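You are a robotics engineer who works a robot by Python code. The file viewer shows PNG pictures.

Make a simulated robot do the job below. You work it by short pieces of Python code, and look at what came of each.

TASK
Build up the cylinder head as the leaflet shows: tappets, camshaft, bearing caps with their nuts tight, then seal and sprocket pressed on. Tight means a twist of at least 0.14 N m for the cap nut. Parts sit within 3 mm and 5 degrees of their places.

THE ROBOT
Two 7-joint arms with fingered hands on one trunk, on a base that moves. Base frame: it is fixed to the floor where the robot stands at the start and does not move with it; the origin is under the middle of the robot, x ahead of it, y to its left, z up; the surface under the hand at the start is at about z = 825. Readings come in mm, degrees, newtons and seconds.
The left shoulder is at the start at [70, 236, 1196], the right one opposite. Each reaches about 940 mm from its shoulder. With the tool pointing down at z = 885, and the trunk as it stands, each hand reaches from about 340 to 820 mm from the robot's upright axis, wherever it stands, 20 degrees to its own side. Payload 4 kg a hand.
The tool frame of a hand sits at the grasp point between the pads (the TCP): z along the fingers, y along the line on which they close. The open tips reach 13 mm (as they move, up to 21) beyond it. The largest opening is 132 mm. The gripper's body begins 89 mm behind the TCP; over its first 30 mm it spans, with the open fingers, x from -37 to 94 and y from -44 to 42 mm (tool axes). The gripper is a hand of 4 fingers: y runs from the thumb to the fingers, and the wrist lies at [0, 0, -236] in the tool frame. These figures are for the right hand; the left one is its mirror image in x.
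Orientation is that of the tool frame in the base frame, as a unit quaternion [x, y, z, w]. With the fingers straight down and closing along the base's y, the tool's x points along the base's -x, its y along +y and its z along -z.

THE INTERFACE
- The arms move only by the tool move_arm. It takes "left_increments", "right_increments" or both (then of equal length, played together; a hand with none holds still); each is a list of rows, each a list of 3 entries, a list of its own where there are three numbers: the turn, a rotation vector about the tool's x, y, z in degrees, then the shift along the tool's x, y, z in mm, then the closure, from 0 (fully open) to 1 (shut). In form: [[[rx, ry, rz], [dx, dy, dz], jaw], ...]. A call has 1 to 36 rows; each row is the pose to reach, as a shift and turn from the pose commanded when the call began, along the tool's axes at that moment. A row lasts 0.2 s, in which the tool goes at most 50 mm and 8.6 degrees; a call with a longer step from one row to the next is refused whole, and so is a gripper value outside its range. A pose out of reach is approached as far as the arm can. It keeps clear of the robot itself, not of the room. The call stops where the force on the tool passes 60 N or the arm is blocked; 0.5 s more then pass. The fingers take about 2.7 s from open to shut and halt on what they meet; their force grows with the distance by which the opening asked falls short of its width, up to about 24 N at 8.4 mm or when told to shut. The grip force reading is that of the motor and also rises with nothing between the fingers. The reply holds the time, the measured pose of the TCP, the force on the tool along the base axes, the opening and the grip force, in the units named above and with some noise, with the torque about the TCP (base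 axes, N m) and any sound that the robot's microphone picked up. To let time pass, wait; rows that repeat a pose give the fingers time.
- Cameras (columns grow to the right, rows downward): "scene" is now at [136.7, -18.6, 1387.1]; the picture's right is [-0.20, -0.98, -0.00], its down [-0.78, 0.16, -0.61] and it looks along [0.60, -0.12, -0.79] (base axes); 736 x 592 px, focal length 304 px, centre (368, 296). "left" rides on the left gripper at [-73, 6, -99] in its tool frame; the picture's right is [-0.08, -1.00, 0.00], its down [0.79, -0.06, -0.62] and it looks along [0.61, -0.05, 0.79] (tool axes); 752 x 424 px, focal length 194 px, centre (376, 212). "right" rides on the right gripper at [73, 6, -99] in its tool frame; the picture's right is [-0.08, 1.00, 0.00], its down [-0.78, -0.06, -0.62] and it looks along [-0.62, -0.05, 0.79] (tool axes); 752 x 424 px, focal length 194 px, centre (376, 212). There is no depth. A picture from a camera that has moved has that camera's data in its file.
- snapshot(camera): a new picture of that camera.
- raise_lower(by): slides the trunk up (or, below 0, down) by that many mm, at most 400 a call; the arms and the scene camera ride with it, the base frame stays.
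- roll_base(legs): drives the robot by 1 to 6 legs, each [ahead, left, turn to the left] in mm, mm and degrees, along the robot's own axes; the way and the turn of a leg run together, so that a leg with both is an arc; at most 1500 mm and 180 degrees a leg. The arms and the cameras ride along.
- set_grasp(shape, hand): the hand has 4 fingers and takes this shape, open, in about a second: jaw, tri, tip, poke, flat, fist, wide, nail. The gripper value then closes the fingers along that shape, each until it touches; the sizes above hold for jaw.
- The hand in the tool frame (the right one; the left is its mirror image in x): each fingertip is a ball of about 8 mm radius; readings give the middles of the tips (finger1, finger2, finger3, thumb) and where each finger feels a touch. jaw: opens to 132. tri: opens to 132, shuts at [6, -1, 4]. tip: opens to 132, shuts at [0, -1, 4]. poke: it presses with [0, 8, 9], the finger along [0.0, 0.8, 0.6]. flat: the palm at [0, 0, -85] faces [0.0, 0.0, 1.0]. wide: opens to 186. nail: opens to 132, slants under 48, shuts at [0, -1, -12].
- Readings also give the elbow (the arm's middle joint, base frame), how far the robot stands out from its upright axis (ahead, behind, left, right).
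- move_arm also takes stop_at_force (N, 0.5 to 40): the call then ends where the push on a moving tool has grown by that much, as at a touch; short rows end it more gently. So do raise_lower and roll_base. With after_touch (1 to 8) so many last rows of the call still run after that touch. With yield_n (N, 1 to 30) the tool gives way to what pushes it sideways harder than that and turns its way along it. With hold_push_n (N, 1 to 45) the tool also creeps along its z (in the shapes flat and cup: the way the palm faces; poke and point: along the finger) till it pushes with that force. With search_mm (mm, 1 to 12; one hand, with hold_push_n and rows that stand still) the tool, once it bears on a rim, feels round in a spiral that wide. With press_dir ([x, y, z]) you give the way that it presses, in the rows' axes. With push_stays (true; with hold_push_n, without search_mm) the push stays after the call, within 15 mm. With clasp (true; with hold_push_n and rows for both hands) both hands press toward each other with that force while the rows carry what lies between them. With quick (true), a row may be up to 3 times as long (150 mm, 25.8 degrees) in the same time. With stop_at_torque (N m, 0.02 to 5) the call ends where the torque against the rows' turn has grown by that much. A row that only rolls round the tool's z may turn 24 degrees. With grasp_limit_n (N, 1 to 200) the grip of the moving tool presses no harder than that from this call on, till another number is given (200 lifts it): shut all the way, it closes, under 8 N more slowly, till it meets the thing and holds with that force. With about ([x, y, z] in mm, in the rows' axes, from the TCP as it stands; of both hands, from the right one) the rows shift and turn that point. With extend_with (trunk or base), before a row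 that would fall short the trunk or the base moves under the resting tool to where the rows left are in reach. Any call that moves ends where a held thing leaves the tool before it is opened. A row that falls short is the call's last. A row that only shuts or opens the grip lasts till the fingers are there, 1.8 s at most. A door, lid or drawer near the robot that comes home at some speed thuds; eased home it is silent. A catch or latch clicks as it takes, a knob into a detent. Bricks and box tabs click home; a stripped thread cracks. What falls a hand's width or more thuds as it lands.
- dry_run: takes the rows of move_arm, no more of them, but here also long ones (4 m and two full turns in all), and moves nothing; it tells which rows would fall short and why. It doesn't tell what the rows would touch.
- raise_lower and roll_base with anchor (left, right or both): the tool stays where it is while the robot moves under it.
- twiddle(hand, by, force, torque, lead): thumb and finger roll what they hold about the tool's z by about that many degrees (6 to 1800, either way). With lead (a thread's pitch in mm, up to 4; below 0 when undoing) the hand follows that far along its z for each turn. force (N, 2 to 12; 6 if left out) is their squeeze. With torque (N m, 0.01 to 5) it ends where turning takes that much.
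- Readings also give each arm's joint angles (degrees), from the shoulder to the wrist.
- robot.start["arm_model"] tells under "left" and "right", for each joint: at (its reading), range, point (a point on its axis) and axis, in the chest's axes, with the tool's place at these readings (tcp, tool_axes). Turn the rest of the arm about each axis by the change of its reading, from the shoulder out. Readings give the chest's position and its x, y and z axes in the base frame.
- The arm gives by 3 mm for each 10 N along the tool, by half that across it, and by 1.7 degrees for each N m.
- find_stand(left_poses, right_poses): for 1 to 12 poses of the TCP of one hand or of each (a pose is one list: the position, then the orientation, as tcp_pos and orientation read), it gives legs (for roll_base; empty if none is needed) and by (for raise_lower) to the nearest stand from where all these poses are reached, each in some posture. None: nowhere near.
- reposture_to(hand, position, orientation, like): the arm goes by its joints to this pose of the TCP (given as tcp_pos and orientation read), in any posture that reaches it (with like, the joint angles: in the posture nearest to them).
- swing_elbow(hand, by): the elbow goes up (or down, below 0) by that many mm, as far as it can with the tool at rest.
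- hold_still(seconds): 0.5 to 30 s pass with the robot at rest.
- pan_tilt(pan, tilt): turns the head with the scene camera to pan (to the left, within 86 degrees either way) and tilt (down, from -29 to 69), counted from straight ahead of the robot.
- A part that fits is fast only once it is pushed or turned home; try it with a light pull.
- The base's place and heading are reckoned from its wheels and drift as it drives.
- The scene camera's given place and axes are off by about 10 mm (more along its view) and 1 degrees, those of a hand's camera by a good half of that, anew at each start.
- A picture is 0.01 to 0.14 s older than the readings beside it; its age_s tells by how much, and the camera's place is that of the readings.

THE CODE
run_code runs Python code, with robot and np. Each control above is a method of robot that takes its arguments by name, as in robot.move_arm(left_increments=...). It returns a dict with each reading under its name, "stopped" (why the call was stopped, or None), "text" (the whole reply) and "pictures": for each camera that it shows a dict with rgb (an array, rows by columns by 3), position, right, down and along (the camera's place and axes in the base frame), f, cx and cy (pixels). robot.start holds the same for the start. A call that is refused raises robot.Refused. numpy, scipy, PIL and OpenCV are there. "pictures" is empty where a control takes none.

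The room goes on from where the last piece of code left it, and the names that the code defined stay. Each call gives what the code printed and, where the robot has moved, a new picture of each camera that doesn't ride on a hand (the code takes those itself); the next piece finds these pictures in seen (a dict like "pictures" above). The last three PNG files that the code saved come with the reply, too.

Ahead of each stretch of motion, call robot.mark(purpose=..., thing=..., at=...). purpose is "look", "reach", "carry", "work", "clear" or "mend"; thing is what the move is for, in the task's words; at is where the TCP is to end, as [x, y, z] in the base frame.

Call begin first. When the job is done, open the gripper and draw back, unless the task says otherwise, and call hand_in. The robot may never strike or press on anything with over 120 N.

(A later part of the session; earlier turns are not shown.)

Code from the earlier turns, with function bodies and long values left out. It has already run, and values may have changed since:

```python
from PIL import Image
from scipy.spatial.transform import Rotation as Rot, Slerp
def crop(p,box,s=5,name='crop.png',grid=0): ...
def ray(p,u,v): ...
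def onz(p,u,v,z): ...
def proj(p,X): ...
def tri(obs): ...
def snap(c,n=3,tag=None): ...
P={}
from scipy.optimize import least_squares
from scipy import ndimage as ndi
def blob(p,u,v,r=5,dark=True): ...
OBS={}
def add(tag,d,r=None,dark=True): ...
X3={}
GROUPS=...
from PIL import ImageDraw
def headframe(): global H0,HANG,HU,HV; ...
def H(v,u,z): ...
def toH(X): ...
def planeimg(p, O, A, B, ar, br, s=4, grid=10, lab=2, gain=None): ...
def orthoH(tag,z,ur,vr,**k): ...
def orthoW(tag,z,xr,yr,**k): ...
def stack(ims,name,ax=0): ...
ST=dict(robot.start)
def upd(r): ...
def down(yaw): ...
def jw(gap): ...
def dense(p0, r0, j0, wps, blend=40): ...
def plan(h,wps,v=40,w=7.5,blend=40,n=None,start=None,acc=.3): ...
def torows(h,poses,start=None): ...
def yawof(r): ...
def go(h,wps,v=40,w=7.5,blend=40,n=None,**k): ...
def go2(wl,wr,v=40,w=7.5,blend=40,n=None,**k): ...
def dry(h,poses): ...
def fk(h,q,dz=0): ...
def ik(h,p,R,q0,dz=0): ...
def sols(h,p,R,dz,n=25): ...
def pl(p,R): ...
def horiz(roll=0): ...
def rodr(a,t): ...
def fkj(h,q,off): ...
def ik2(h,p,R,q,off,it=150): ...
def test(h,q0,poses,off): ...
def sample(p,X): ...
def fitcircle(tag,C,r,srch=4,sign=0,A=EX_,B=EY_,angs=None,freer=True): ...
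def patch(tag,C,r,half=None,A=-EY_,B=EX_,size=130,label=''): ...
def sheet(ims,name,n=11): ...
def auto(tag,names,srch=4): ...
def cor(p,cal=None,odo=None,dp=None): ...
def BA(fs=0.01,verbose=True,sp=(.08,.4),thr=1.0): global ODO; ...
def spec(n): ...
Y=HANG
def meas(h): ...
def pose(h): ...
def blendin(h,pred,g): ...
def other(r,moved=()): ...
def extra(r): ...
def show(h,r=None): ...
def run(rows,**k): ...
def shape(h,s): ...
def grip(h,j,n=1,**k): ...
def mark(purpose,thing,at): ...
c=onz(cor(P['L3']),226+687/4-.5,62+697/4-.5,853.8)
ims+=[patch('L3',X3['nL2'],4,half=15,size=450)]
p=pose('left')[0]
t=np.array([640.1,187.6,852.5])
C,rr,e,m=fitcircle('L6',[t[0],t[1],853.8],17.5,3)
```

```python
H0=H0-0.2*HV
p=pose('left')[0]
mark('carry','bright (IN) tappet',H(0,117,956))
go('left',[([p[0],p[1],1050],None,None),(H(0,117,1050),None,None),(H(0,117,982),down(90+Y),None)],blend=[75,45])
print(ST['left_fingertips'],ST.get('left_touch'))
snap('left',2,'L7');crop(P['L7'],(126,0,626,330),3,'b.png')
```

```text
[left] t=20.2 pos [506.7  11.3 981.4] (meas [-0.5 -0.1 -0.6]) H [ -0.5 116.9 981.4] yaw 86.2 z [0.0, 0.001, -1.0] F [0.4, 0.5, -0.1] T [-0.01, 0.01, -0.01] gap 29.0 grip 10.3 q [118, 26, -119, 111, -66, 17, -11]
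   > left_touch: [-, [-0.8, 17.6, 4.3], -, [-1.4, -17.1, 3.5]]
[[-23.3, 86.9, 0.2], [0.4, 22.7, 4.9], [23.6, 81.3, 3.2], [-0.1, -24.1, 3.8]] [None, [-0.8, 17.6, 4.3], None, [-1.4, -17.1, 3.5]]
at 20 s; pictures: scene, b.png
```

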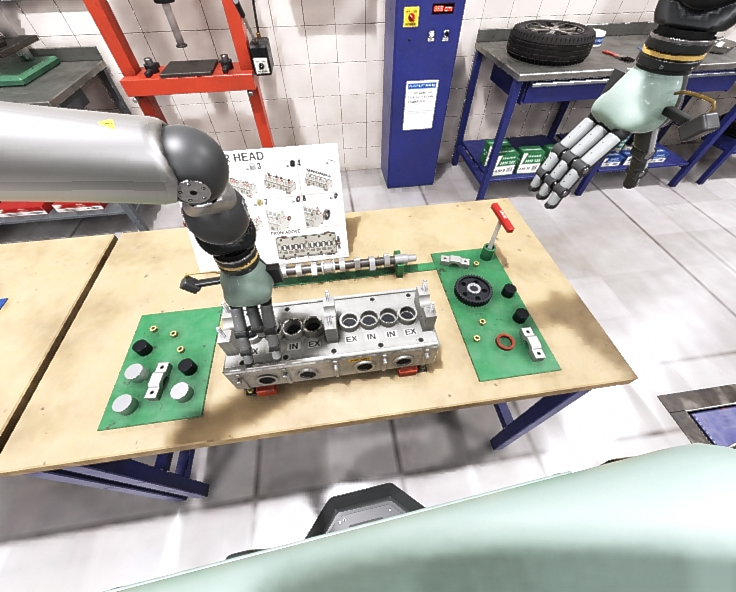

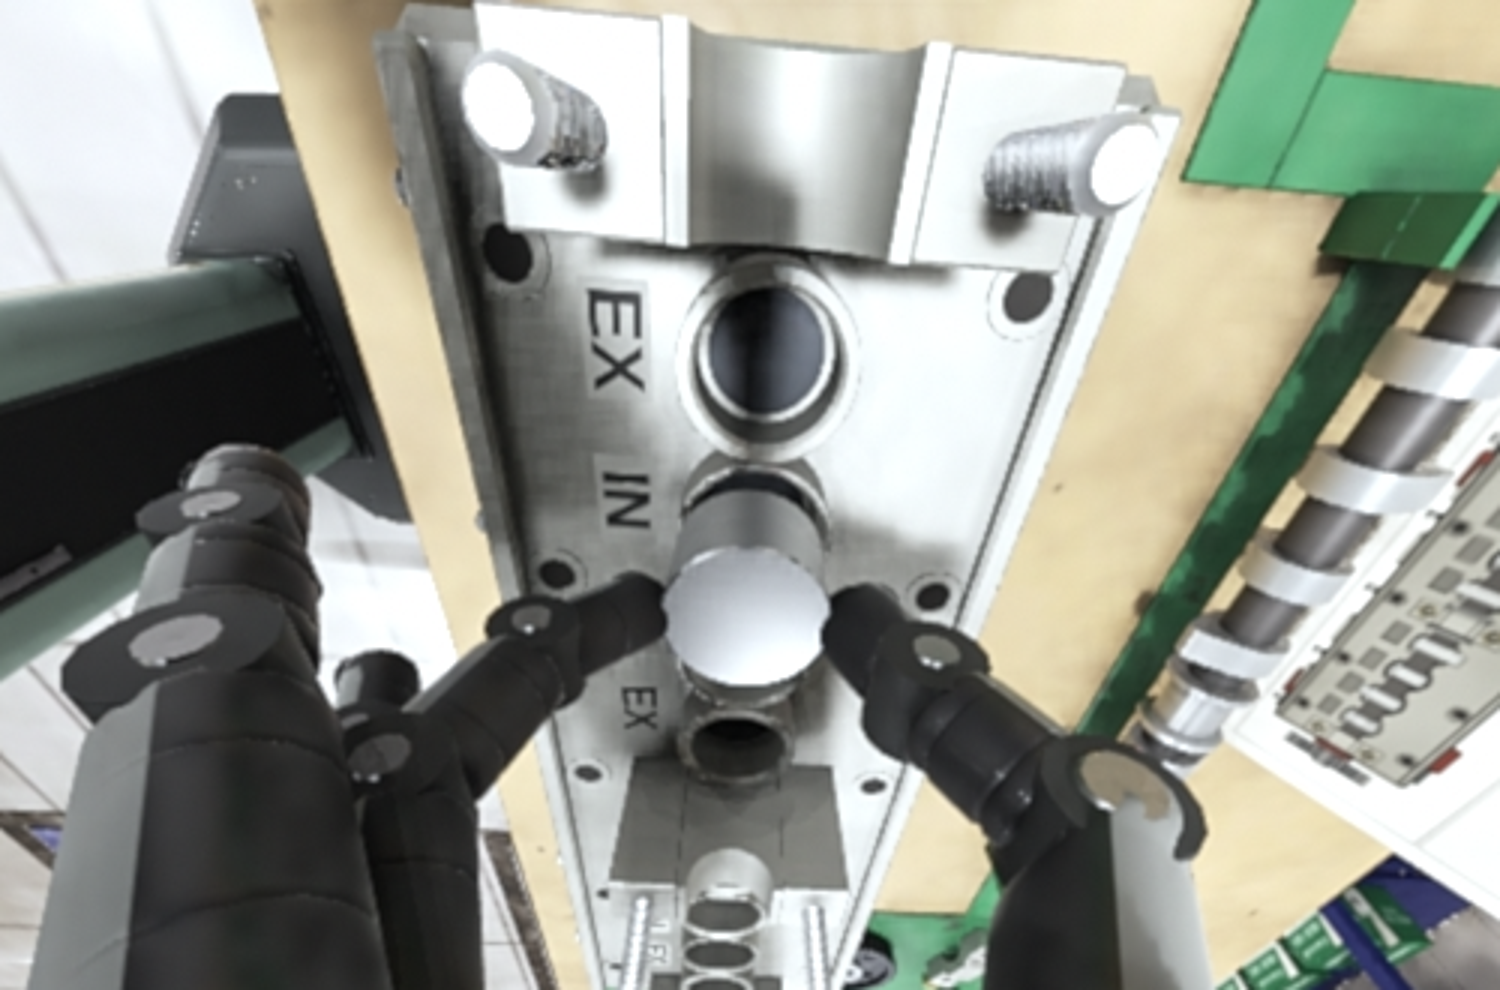

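```python
def spec(n):
    if n[0] in'FN':return 4.8,1
    if n[0]=='c':return 4.0,1
    if n[:2]=='tS':return 17.5,0
    if n[:2]=='tB':return 15.2,0
    if n[0]=='n':return 3.9,1
    if n=='spr':return 17.3,-1
    if n[0]=='s':return 3.0,-1
ims=auto('L7',['F1','F2','F3','N1','N2','N3','sLF','sLN'],3)
sheet(ims,'a.png')
OBS['tS4'].pop('L3',None)
BA(verbose=False)
for n in GROUPS['deck']+GROUPS['stud']: print(n,toH(X3[n]),end='; ')
p,R=pose('left')
C,rr,e,m=fitcircle('L7',p+[0,0,.5],17.5,3);print('\ntappet',toH(C),rr,e,'tcp',toH(p))
C2,rr2,e,m=fitcircle('L7',H(0,157,945.7),15.8,3,1);print('bore0',toH(C2),rr2,e)
sheet([patch('L7',C,rr,size=400),patch('L7',C2,rr2,size=400),patch('L7',[C[0],C[1],C[2]-26.7],17.5,size=400)],'b.png')
```

```text
scene [0.59, -0.12, 0.27, -11.86, -3.68, -10.66, -0.0]
left [0.01, -0.13, 0.03, 0.66, -0.71, 3.47, -0.0]
right [-0.17, -0.25, 0.35, -4.43, 4.74, 13.48, -0.0]
odo [0.33, -0.67, -0.05] cost 50.6
L0 rms 0.22 [-0.0, 0.09, -0.02, 0.23, -0.08, 0.03] []
L1 rms 0.07 [0.02, -0.08, -0.02, -0.21, 0.13, -0.02] []
L2 rms 0.05 [-0.06, 0.01, 0.01, 0.05, 0.46, 0.23] []
L3 rms 0.04 [0.03, -0.01, 0.01, -0.09, -0.36, -0.13] []
L7 rms 0.08 [0.01, -0.01, 0.03, 0.02, -0.13, -0.1] []
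R0 rms 0.15 [0.01, -0.0, 0.01, 0.09, 0.05, -0.09] []
R1 rms 0.1 [-0.02, -0.0, -0.0, -0.12, -0.01, 0.12] []
S0 rms 0.22 [-0.03, 0.01, -0.0, -0.11, 0.01, -0.11] []
S2 rms 0.08 [0.03, -0.01, 0.0, 0.08, -0.02, 0.1] []
H0 [ 500.7 -105.5    0. ] ang -3.57
F1 [ 56.9 172.5 929.2]; F2 [ 56.8  91.9 929.1]; F3 [ 56.7  -0.3 929.1]; F4 [ 56.6 -92.5 929.2]; F5 [  56.6 -173.3  929.3]; N1 [-57.  172.6 929.3]; N2 [-57.2  92.1 929.2]; N3 [-57.2  -0.  929.3]; N4 [-57.3 -92.3 929.2]; N5 [ -57.3 -173.2  929.3]; sLF [  28.8  191.8 1008.4]; sLN [ -28.7  191.7 1008.3]; sMF [  27.9    0.  1008.4]; sMN [ -28.8    0.2 1008.6]; sRF [  28.3 -192.4 1008.6]; sRN [ -27.6 -191.4 1007.9]; 
tappet [ -1.9 117.1 981.9] 17.266608474007445 0.36684041476167306 tcp [ -1.3 116.9 981.4]
bore0 [ -0.3 157.6 945.7] 16.121498788915595 0.1688147540294751
at 20 s; pictures: a.png, b.png
```

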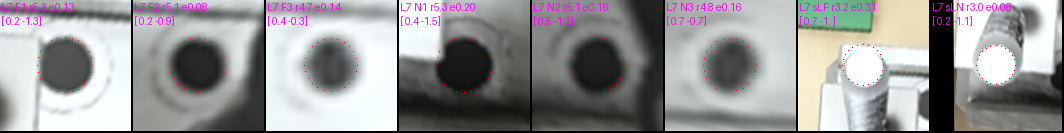

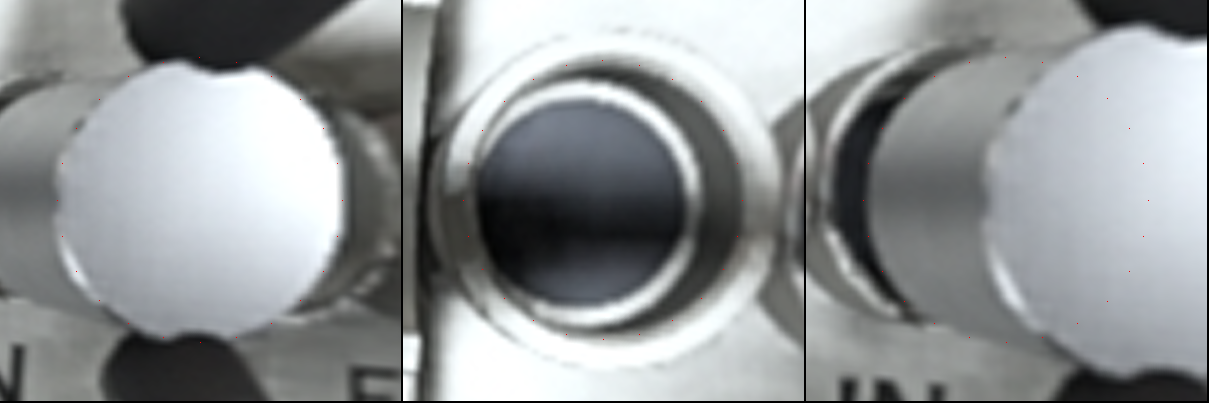

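```python
H0=H0-0.25*HV;Y=HANG
p,R=pose('left'); d=H(0,117.2,0)-C; d[2]=0; print(d)
q=p+d
go('left',[([q[0],q[1],975],down(90+Y),None),([q[0],q[1],956.5],None,None)],v=5,blend=3,stop_at_force=4)
print(ST['left_fingertips'],ST.get('left_touch'))
snap('left',2,'L8');crop(P['L8'],(276,122,476,280),6,'b.png')
```

```text
[ 1.6 -0.   0. ]
[left] t=21.8 pos [508.8  11.6 968.6] (meas [0. 0. 0.]) H [  1.  117.4 968.6] yaw 86.0 z [0.002, 0.004, -1.0] F [0.8, -1.2, 0.4] T [-0.04, -0.02, -0.04] gap 29.3 grip 10.6 q [116, 25, -120, 111, -65, 16, -11]
   > left_touch: [-, [-0.3, 18.5, 4.7], -, [-1.4, -17.1, 4.6]]
   > stopped in row 6 (left hand): the force on the tool changed by as much as was asked; the commanded pose now lies on the row's line, as far along as the tool got
   STOPPED stopped in row 6 (left hand): the force on the tool changed by as much as was asked; the commanded pose now lies on the row's line, as far along as the tool got
[[-23.3, 86.9, 0.2], [0.4, 22.7, 4.9], [23.6, 81.3, 3.2], [-0.1, -24.1, 3.8]] [None, [-0.3, 18.5, 4.7], None, [-1.4, -17.1, 4.6]]
at 22 s; pictures: scene, b.png
```

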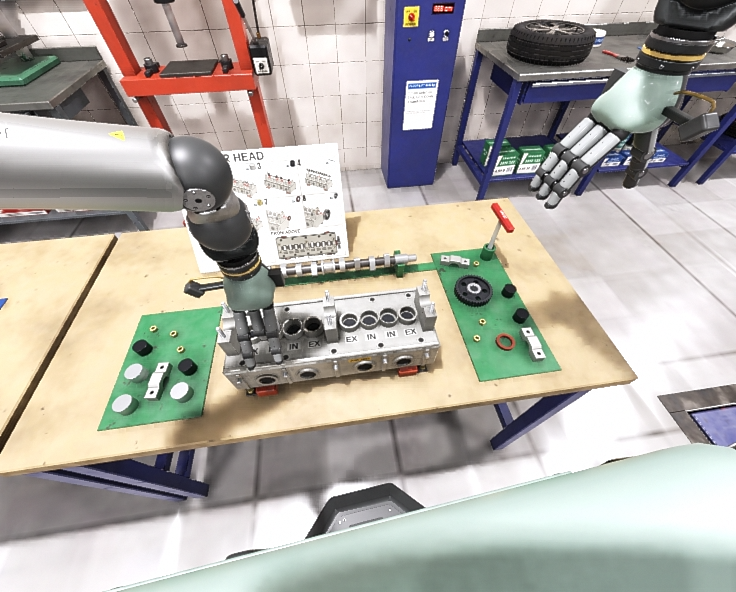

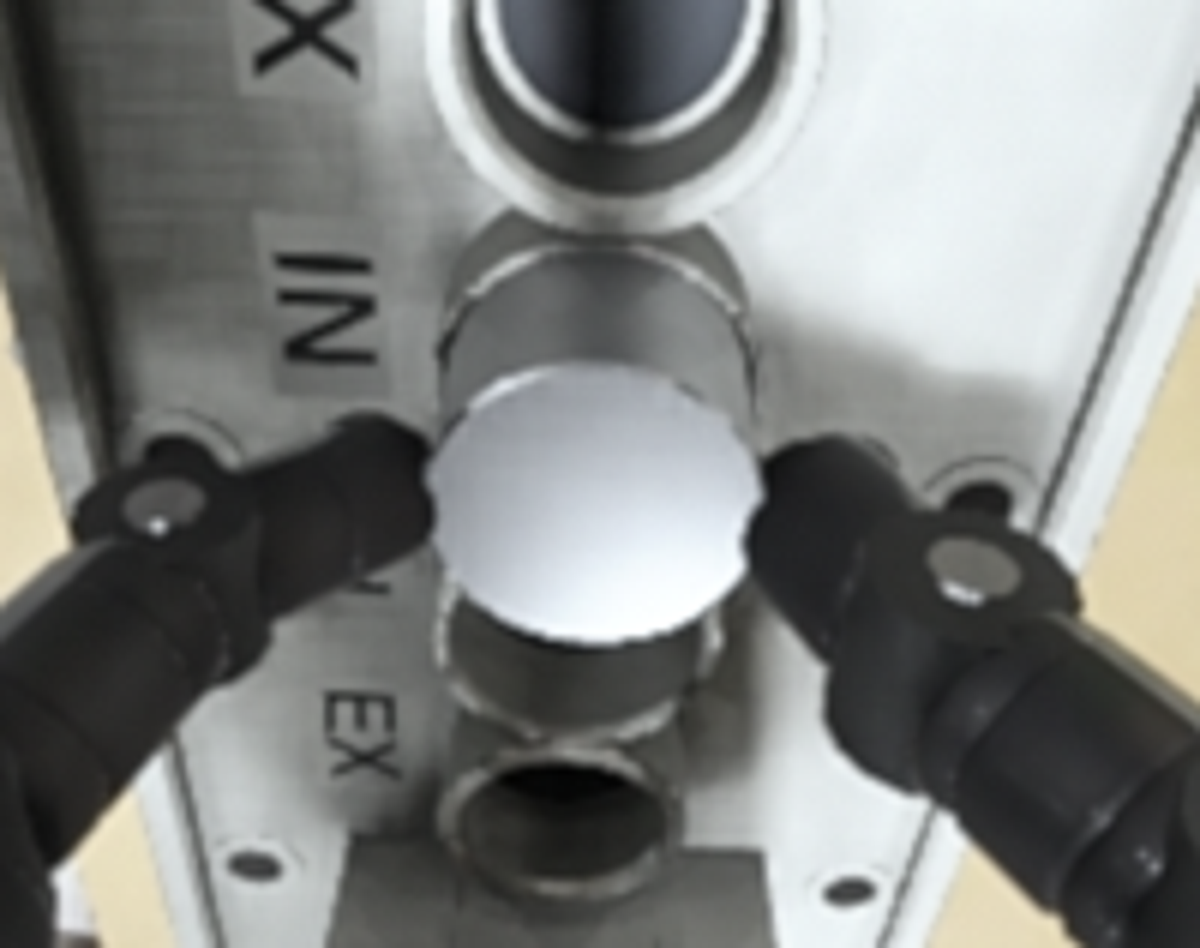

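```python
p,R=pose('left')
go('left',[([p[0]-.2,p[1]-.2,956],None,None)],v=5,stop_at_force=8)
print(ST['left_fingertips'],ST.get('left_touch'))
snap('left',2,'L9');crop(P['L9'],(276,122,476,280),6,'b.png')
```

```text
[left] t=23.0 pos [508.7  11.2 957.8] (meas [ 0.1 -0.2  1.8]) H [  0.9 117.  957.8] yaw 86.0 z [0.002, 0.003, -1.0] F [1.4, -2.6, 7.6] T [0.0, 0.02, 0.04] gap 29.5 grip 10.7 q [115, 25, -120, 110, -65, 14, -11]
   > left_touch: [-, [0.6, 18.3, 5.7], -, [0.9, -16.6, 3.2]]
[[-23.3, 86.9, 0.2], [0.4, 22.7, 4.9], [23.6, 81.3, 3.2], [-0.1, -24.1, 3.8]] [None, [0.6, 18.3, 5.7], None, [0.9, -16.6, 3.2]]
at 23 s; pictures: scene, b.png
```

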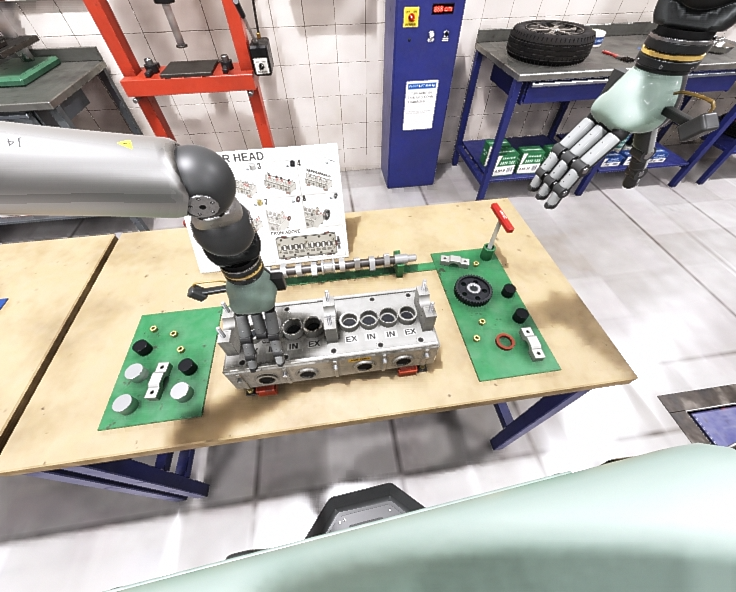

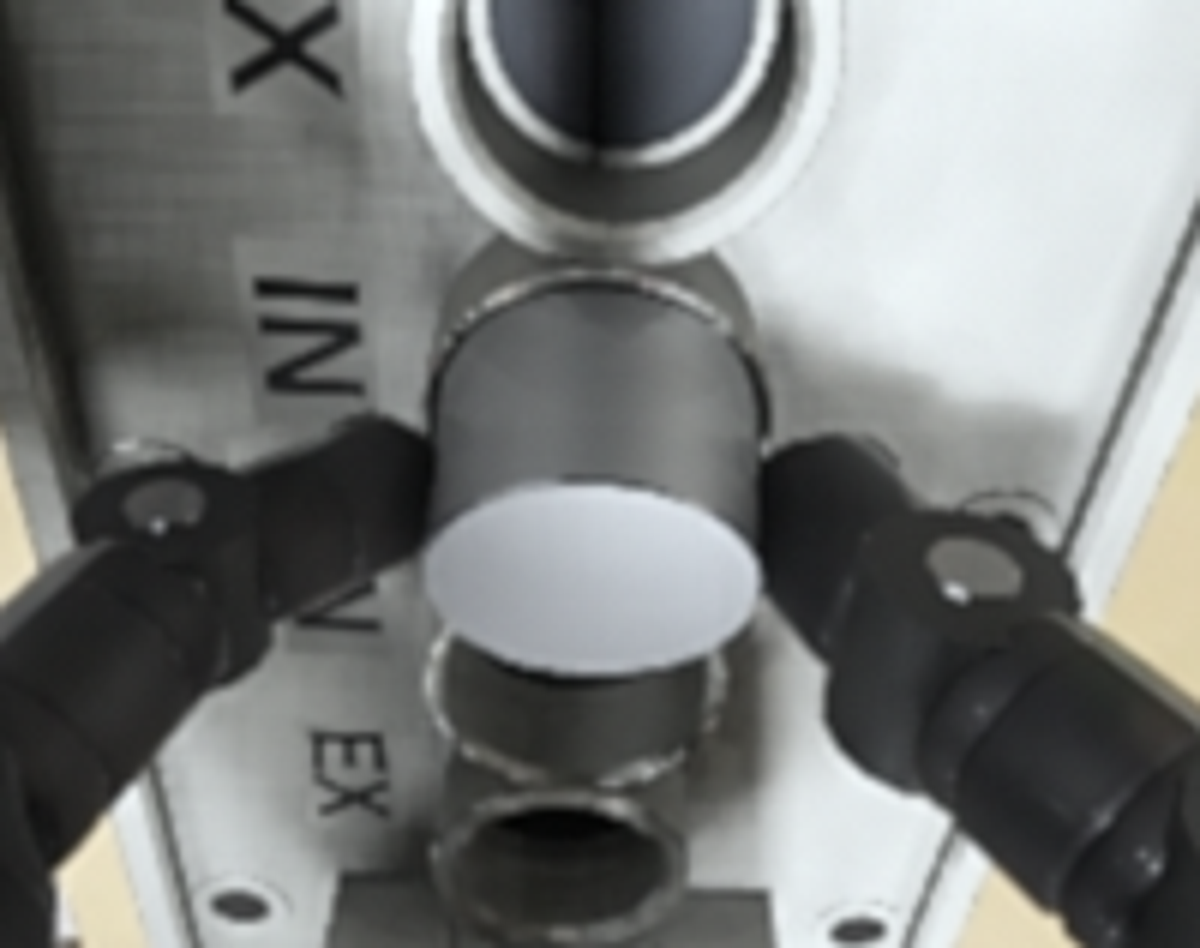

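```python
def locate(tag,names=None,r3=True,srch=3,quiet=False):
    # shift of the picture's camera that makes the head's marks fit
    p=P[tag];p['dp']=np.zeros(6);obs=[]
    c=cor(p)
    for n in names or GROUPS['deck']:
        uv=proj(c,X3[n])
        if not(8<uv[0]<744 and 8<uv[1]<416) or (X3[n]-c['position'])@c['along']<20: continue
        r,sg=spec(n);C,rr,e,m=fitcircle(tag,X3[n],r,srch,sg)
        if e<.25 and m>18 and abs(rr-r)<.7: obs.append((n,proj(c,C)))
    if not obs: print('no marks');return np.zeros(3)
    f=lambda d:np.concatenate([np.concatenate([proj(cor(p,dp=d),X3[n])-uv for n,uv in obs])/.25,d/[.1,.1,.1,.7,.7,.7]])
    s=least_squares(f,np.zeros(6),loss='soft_l1');p['dp']=s.x
    sh=p['Rn']@s.x[3:]
    if not quiet:print('locate',tag,[n for n,_ in obs],'shift',sh,'rot',np.round(s.x[:3],2).tolist(),'rms',round(float(np.sqrt(np.mean(s.fun[:-6]**2)))*.25,2))
    return sh
def fitdisc(tag,C,r,n0=(0,0,1),sign=0,its=4,srch=3.):
    p=cor(P[tag]);x=np.array([*C,0,0.]);R0_=Rot.align_vectors([n0],[[0,0,1]])[0]
    th=np.radians(np.arange(0,360,6));D=np.stack([np.cos(th),np.sin(th),0*th],1)
    pts=lambda x,rr:x[:3]+(Rot.from_rotvec([x[3]/57.3,x[4]/57.3,0])*R0_).apply(D*rr)
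    img=p['rgb'].astype(float)
    for it in range(its):
        uv=proj(p,pts(x,r));tg=np.roll(uv,-1,0)-np.roll(uv,1,0);nr=np.stack([tg[:,1],-tg[:,0]],1);nr/=np.linalg.norm(nr,axis=1)[:,None]
        nr*=np.sign(((uv-uv.mean(0))*nr).sum(1))[:,None]
        ss=np.arange(-srch,srch+.01,.1);Q=uv[:,None]+nr[:,None]*ss[None,:,None]
        sm=lambda Q:np.stack([ndi.map_coordinates(img[...,c],[Q[...,1],Q[...,0]],order=1) for c in range(3)],-1)
        df=sm(Q+.6*nr[:,None])-sm(Q-.6*nr[:,None]);d=np.clip(df.mean(-1)*sign,0,None) if sign else np.linalg.norm(df,axis=-1)
        m=d.max(1);w=np.clip(d-.7*m[:,None],0,None)+1e-9;tgt=uv+nr*((w*ss).sum(1)/w.sum(1))[:,None];wt=np.minimum(m/np.median(m),1)
        s=least_squares(lambda x:wt*((proj(p,pts(x,r))-tgt)*nr).sum(1),x,loss='cauchy',f_scale=.3);x=s.x;srch=max(1.5,srch*.7)
    return x[:3],(Rot.from_rotvec([x[3]/57.3,x[4]/57.3,0])*R0_).apply([0,0,1]),float(np.median(np.abs(s.fun)))
def circ(C,n,r,N=60):
    R=Rot.align_vectors([n],[[0,0,1]])[0];th=np.linspace(0,2*np.pi,N+1)
    return np.array(C)+R.apply(np.stack([np.cos(th),np.sin(th),0*th],1)*r)
def overlay(tag,box,s,curves,name=None):
    p=cor(P[tag]);im=Image.fromarray(p['rgb']).crop(box);im=im.resize((im.width*s,im.height*s),Image.BICUBIC);d=ImageDraw.Draw(im)
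    cols=[(255,0,0),(0,255,0),(0,160,255),(255,255,0),(255,0,255)]
    for i,c in enumerate(curves):
        for u,v in (proj(p,c)-box[:2]+.5)*s: d.ellipse([u-.8,v-.8,u+.8,v+.8],fill=cols[i%5])
    if name: im.save(name)
    return im
ims=[]
for tag,z,n0,du in(('L7',982,(0,0,1),0),('L8',969,(0,0,1),0),('L9',963,np.array([0,0,.94])-.34*HU,-3)):
    if tag!='L7':locate(tag)
    C,n,e=fitdisc(tag,H(-1 if tag=='L7' else 0,117+du,z),17.4,n0,-1,srch=5,its=6)
    print(tag,toH(C),'tilt v,u',np.degrees([n@HV,n@HU]),e,'bottom',toH(C-26.7*n))
    ims.append(overlay(tag,(336,150,416,250),6,[circ(C,n,17.4),circ(C-26.7*n,n,17.4),circ(H(0,117.2,945.7),(0,0,1),18.2),circ(H(0,157.2,945.7),(0,0,1),16.1)]))
stack(ims,'a.png',1)
```

```text
L7 [ -1.9 115.8 979.6] tilt v,u [-3.6  3. ] 0.1577084828539817 bottom [ -0.2 114.4 953. ]
locate L8 ['F2', 'F3', 'N3'] shift [-0.1  0.9  0.5] rot [-0.0, -0.02, -0.01] rms 0.08
L8 [ -0.3 116.3 967.9] tilt v,u [-3.   3.1] 0.17229620135524154 bottom [  1.1 114.8 941.3]
locate L9 ['F3', 'N1', 'N3'] shift [-0.5  0.   0.6] rot [-0.03, -0.03, -0.02] rms 0.09
L9 [  0.  109.6 964.1] tilt v,u [ -0.4 -15.7] 0.11171603004727496 bottom [  0.2 116.9 938.4]
at 23 s; pictures: a.png
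```

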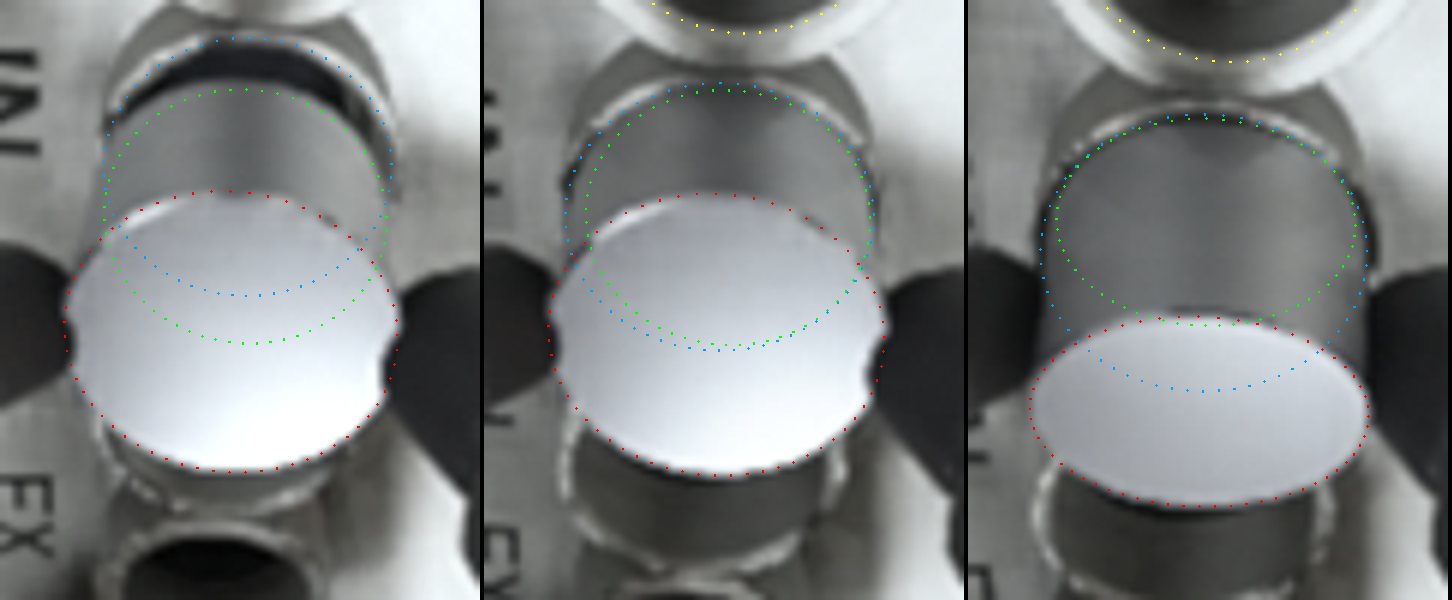

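```python
p,R=pose('left')
q=p+3*HU+[0,0,4.]
mark('mend','bright (IN) tappet',q)
go('left',[(q,None,None)],v=2.5)
print(ST['left_fingertips'],ST.get('left_touch'))
def chk(h,tag,C0,r,n0=(0,0,1),bu=None,rb=18.2,sign=-1,box=(326,140,426,260)):
    snap(h,2,tag);locate(tag)
    C,n,e=fitdisc(tag,C0,r,n0,sign,srch=5,its=6)
    print(tag,'top',toH(C),'tilt v,u',np.degrees([n@HV,n@HU]),round(e,2),'bottom',toH(C-26.7*n))
    overlay(tag,box,7,[circ(C,n,r),circ(C-26.7*n,n,r)]+([circ(H(0,bu,945.7),(0,0,1),rb)] if bu else []),'a.png')
    return C,n
C,n=chk('left','L10',H(0,114,968),17.4,np.array([0,0,1])-.15*HU,117.2)
```

```text
[left] t=23.9 pos [508.8  13.6 961.3] (meas [-0.1 -0.6 -0.4]) H [  0.9 119.4 961.3] yaw 86.0 z [0.003, 0.003, -1.0] F [2.0, -4.8, 2.8] T [-0.06, 0.0, -0.02] gap 29.3 grip 10.2 q [115, 26, -120, 111, -65, 15, -12]
   > left_touch: [-, [0.9, 16.8, 5.4], -, [0.3, -17.4, 3.5]]
[[-23.3, 86.9, 0.2], [0.4, 22.7, 4.9], [23.6, 81.3, 3.2], [-0.1, -24.1, 3.8]] [None, [0.9, 16.8, 5.4], None, [0.3, -17.4, 3.5]]
locate L10 ['F3', 'N3'] shift [-0.2  0.   0.1] rot [0.0, -0.03, -0.04] rms 0.12
L10 top [  0.1 111.6 965.9] tilt v,u [ -0.7 -11.3] 0.1 bottom [  0.4 116.9 939.8]
at 24 s; pictures: scene, a.png
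```

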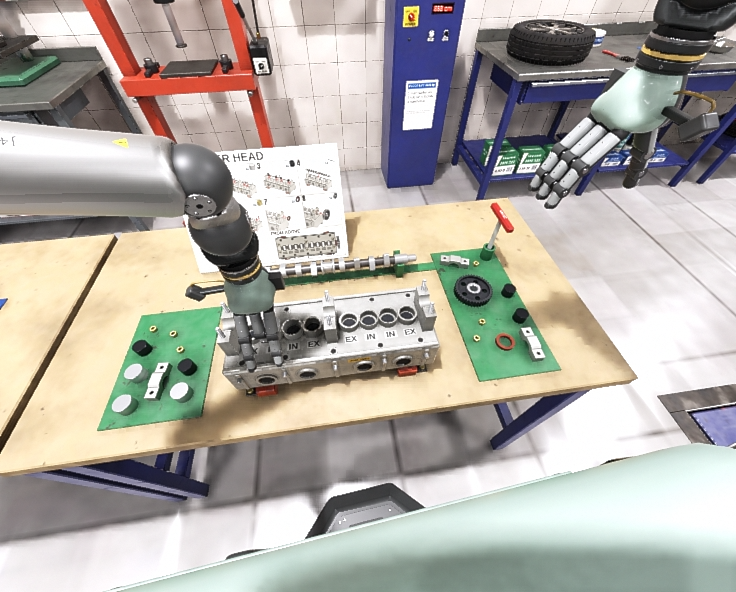

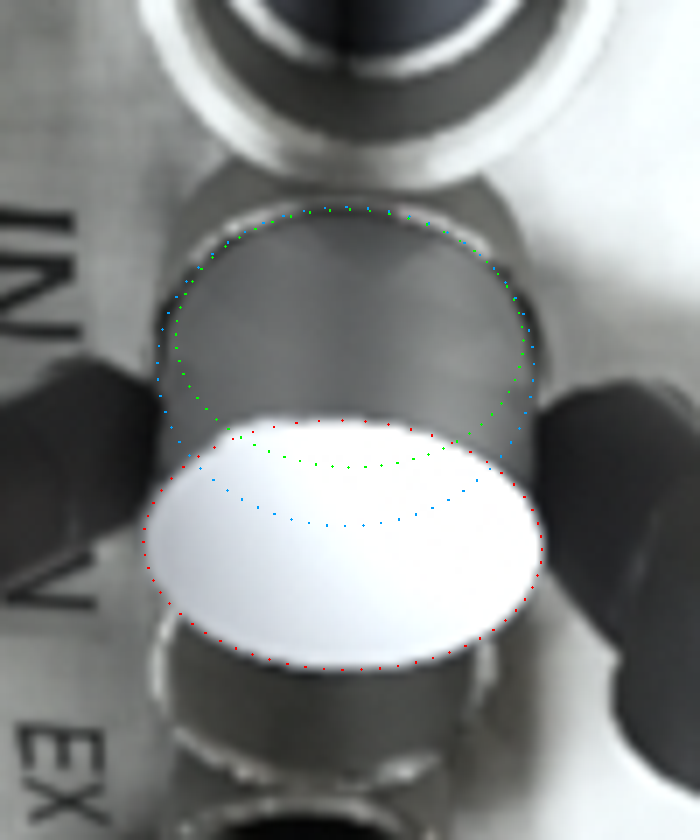

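```python
p,R=pose('left')
q=p+1.6*HU-.5*HV+[0,0,4.8]
go('left',[(q,None,None)],v=2.5)
print(ST['left_fingertips'],ST.get('left_touch'))
C,n=chk('left','L11',H(0,115,969),17.4,np.array([0,0,1])-.05*HU,117.2)
```

```text
[left] t=25.1 pos [507.5  15.  964.9] (meas [-0.9 -0.3 -1.3]) H [ -0.5 120.7 964.9] yaw 86.0 z [0.002, 0.004, -1.0] F [2.0, -1.1, 0.7] T [-0.01, -0.01, 0.03] gap 29.1 grip 10.4 q [116, 26, -120, 111, -65, 15, -12]
   > left_touch: [-, [1.4, 17.3, 5.4], -, [1.2, -17.1, 3.9]]
[[-23.3, 86.9, 0.2], [0.4, 22.7, 4.9], [23.6, 81.3, 3.2], [-0.1, -24.1, 3.8]] [None, [1.4, 17.3, 5.4], None, [1.2, -17.1, 3.9]]
locate L11 ['F1', 'F3', 'N1', 'N3'] shift [ 0.4  1.4 -0.1] rot [0.03, -0.01, 0.04] rms 0.04
L11 top [ -1.1 115.3 969.7] tilt v,u [-1.7 -6.6] 0.08 bottom [ -0.3 118.4 943.2]
at 25 s; pictures: scene, a.png
```

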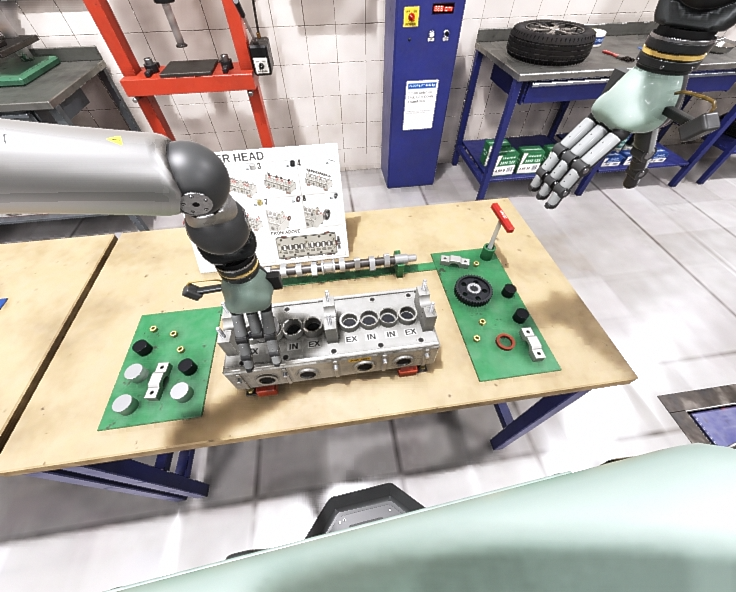

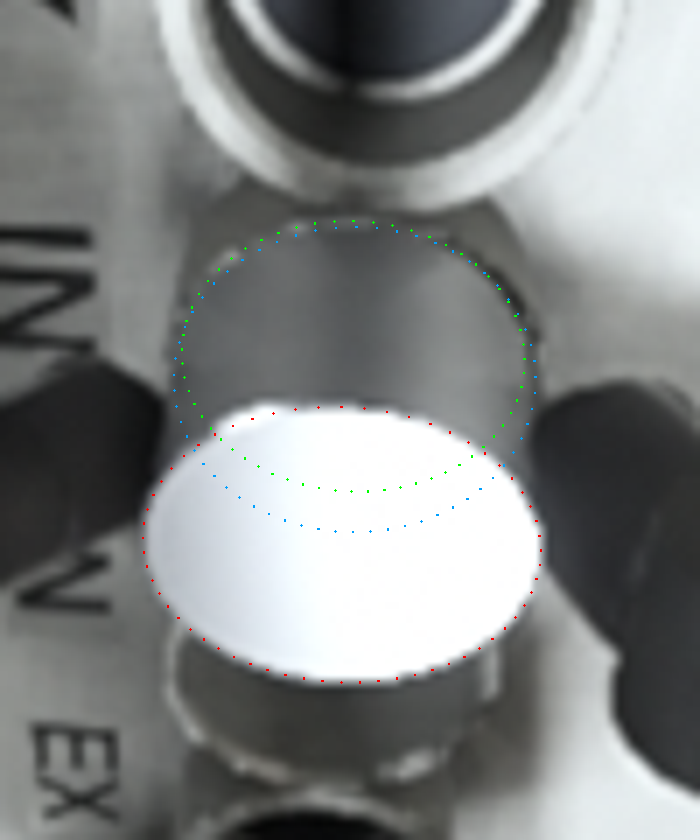

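```python
p,R=pose('left'); p=p+[.2,.7,0]
Cb=C+.9*HU+[0,0,1.4]-26.7*n
Rc=Rot.align_vectors([[0,0,1]],[n])[0]
tgt=H(0,116.9,Cb[2]+1)
q=tgt+Rc.apply(p-Cb)-[.2,.7,0]
print(toH(Cb),toH(q))
go('left',[(q,Rc*R,None)],v=3,w=3)
C,n=chk('left','L12',H(0,116.5,971),17.25,(0,0,1),117.2)
```

```text
[ -0.3 119.3 944.6] [  0.4 120.6 965.5]
[left] t=26.9 pos [508.3  15.4 965.2] (meas [-0.1  0.5 -0.2]) H [  0.2 121.1 965.2] yaw 86.1 z [-0.037, -0.11, -0.993] F [0.0, -0.2, -0.4] T [0.01, -0.02, 0.01] gap 29.1 grip 10.1 q [114, 31, -119, 111, -62, 17, -16]
   > left_touch: [-, [1.3, 16.8, 4.9], -, [0.8, -17.3, 3.0]]
locate L12 ['F3', 'N2', 'N3'] shift [ 0.1 -0.3  0.6] rot [-0.03, 0.01, -0.02] rms 0.03
L12 top [ -0.7 116.7 970.4] tilt v,u [ 0.4 -1.6] 0.1 bottom [ -0.9 117.5 943.8]
at 27 s; pictures: scene, a.png
```

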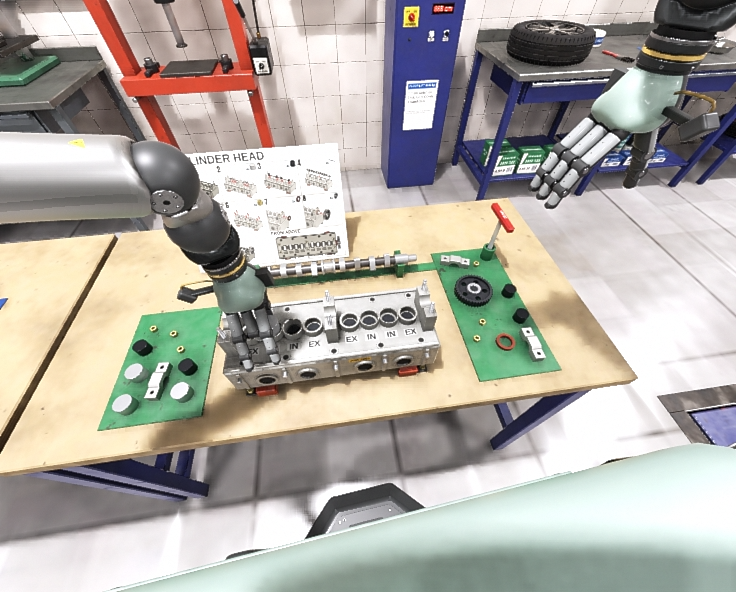

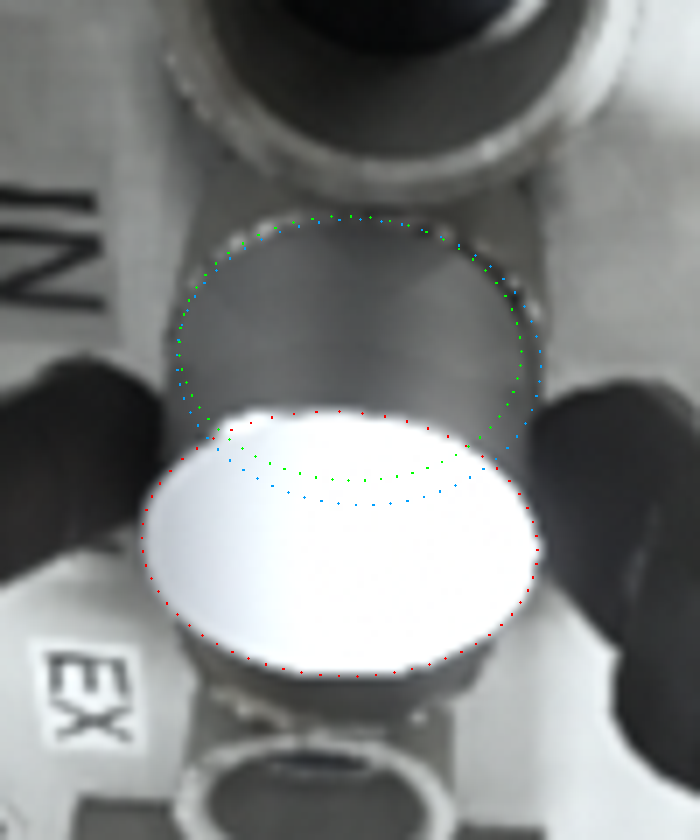

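```python
p,R=pose('left')
q=p+.7*HV-.7*HU
mark('carry','bright (IN) tappet',q-[0,0,10])
go('left',[(q-[0,0,.5],None,None),(q-[0,0,10],None,None)],v=2.5,blend=.5,stop_at_force=2.5)
C,n=chk('left','L13',H(0,116.7,pose('left')[0][2]+5.2),17.25,(0,0,1),117.2)
```

```text
[left] t=28.1 pos [508.9  15.1 963.5] (meas [0. 0. 0.]) H [  0.9 120.9 963.5] yaw 86.2 z [-0.039, -0.11, -0.993] F [0.0, -0.5, 0.2] T [0.03, -0.05, -0.05] gap 29.1 grip 9.8 q [114, 31, -119, 110, -62, 17, -16]
   > left_touch: [-, [1.7, 17.6, 4.8], -, [0.6, -17.1, 3.6]]
   > stopped in row 3 (left hand): the force on the tool changed by as much as was asked; the commanded pose now lies on the row's line, as far along as the tool got
   STOPPED stopped in row 3 (left hand): the force on the tool changed by as much as was asked; the commanded pose now lies on the row's line, as far along as the tool got
locate L13 ['F3', 'N3'] shift [ 0.1 -0.2 -0.1] rot [0.0, 0.01, -0.01] rms 0.06
L13 top [  0.2 116.1 969.3] tilt v,u [ 0.6 -1.6] 0.12 bottom [ -0.1 116.9 942.6]
at 28 s; pictures: scene, a.png
```

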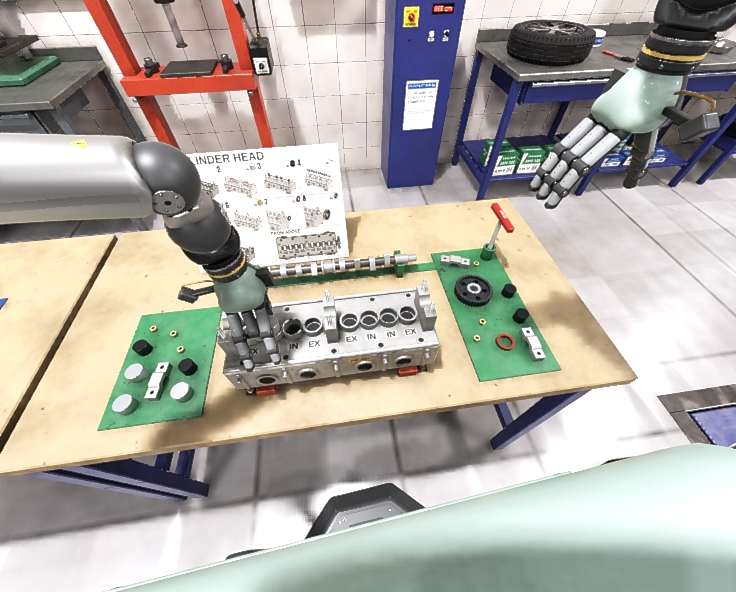

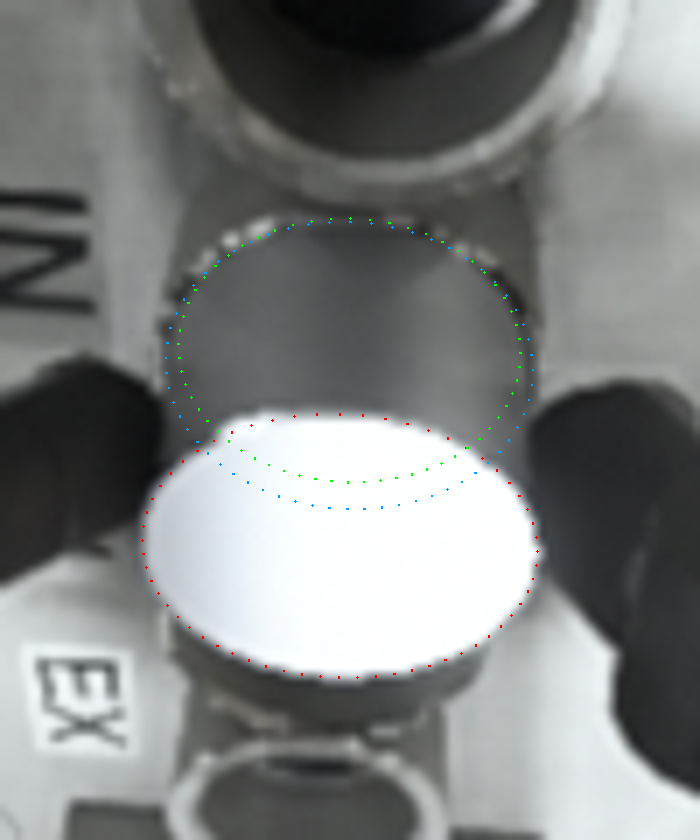

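```python
p,R=pose('left')
q=p-1.3*HU
go('left',[(q+[0,0,.3],None,None),(q-[0,0,9],None,None)],v=2.5,blend=.3,stop_at_force=3)
C,n=chk('left','L14',H(0,115.7,pose('left')[0][2]+5.5),17.25,(0,0,1),117.2)
```

```text
[left] t=29.3 pos [509.   14.2 963.4] (meas [0. 0. 0.]) H [  1.  120.  963.4] yaw 86.2 z [-0.037, -0.112, -0.993] F [0.3, -0.4, -0.7] T [0.0, 0.02, 0.03] gap 29.1 grip 10.3 q [114, 31, -119, 110, -62, 17, -16]
   > left_touch: [-, [1.0, 16.8, 5.2], -, [0.8, -16.8, 3.6]]
   > stopped in row 4 (left hand): the force on the tool changed by as much as was asked; the commanded pose now lies on the row's line, as far along as the tool got
   STOPPED stopped in row 4 (left hand): the force on the tool changed by as much as was asked; the commanded pose now lies on the row's line, as far along as the tool got
locate L14 ['F3', 'N2', 'N3'] shift [-0.6 -0.4 -0.9] rot [0.07, -0.03, -0.01] rms 0.09
L14 top [  0.4 115.2 968.8] tilt v,u [ 0.6 -2.4] 0.13 bottom [  0.1 116.3 942.1]
at 29 s; pictures: scene, a.png
```

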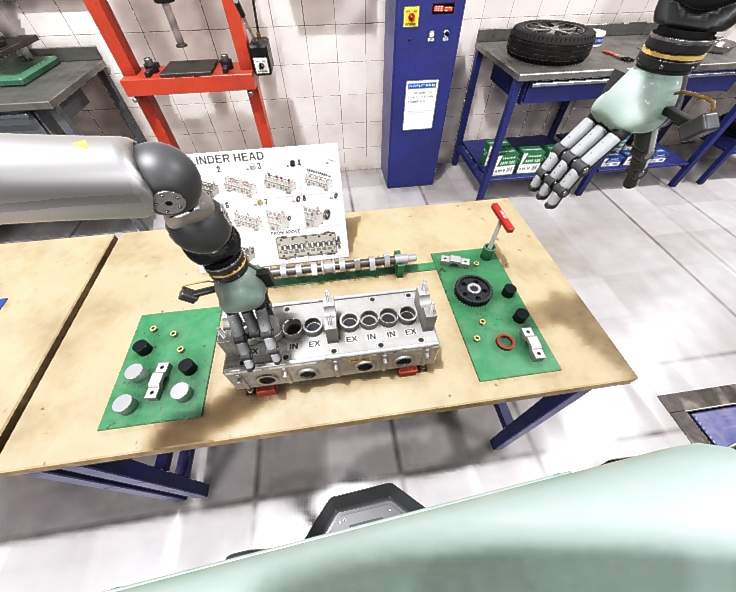

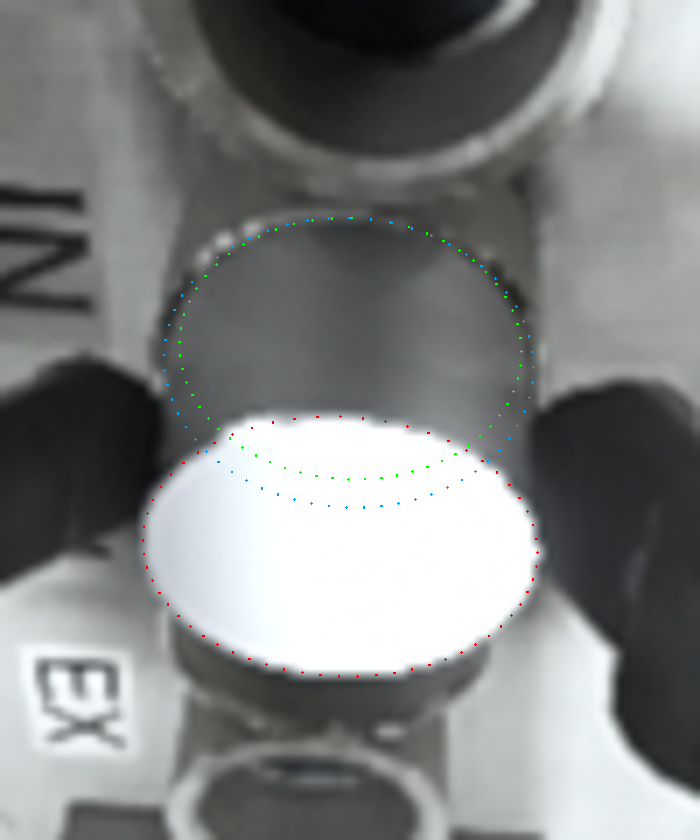

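```python
snap('left',8,'L15');locate('L15')
def big(tag,box,s,g=.7):
    im=Image.fromarray(P[tag]['rgb']).crop(box);a=np.asarray(im).astype(float);a=(a-a.min())/(a.max()-a.min());im=Image.fromarray((255*a**g).astype(np.uint8))
    return im.resize((im.width*s,im.height*s),Image.LANCZOS)
stack([big('L7',(342,75,420,205),9,1),big('L15',(336,110,414,240),9,.6)],'a.png',1)
stack([orthoH('L7',945.7,(90,185),(-30,30),s=12,grid=5),orthoH('L15',945.7,(90,185),(-30,30),s=12,grid=5,gain=.6)],'b.png')
```

```text
locate L15 ['F3', 'N2', 'N3'] shift [-0.6 -0.4 -0.9] rot [0.07, -0.03, -0.01] rms 0.09
at 29 s; pictures: a.png, b.png
```

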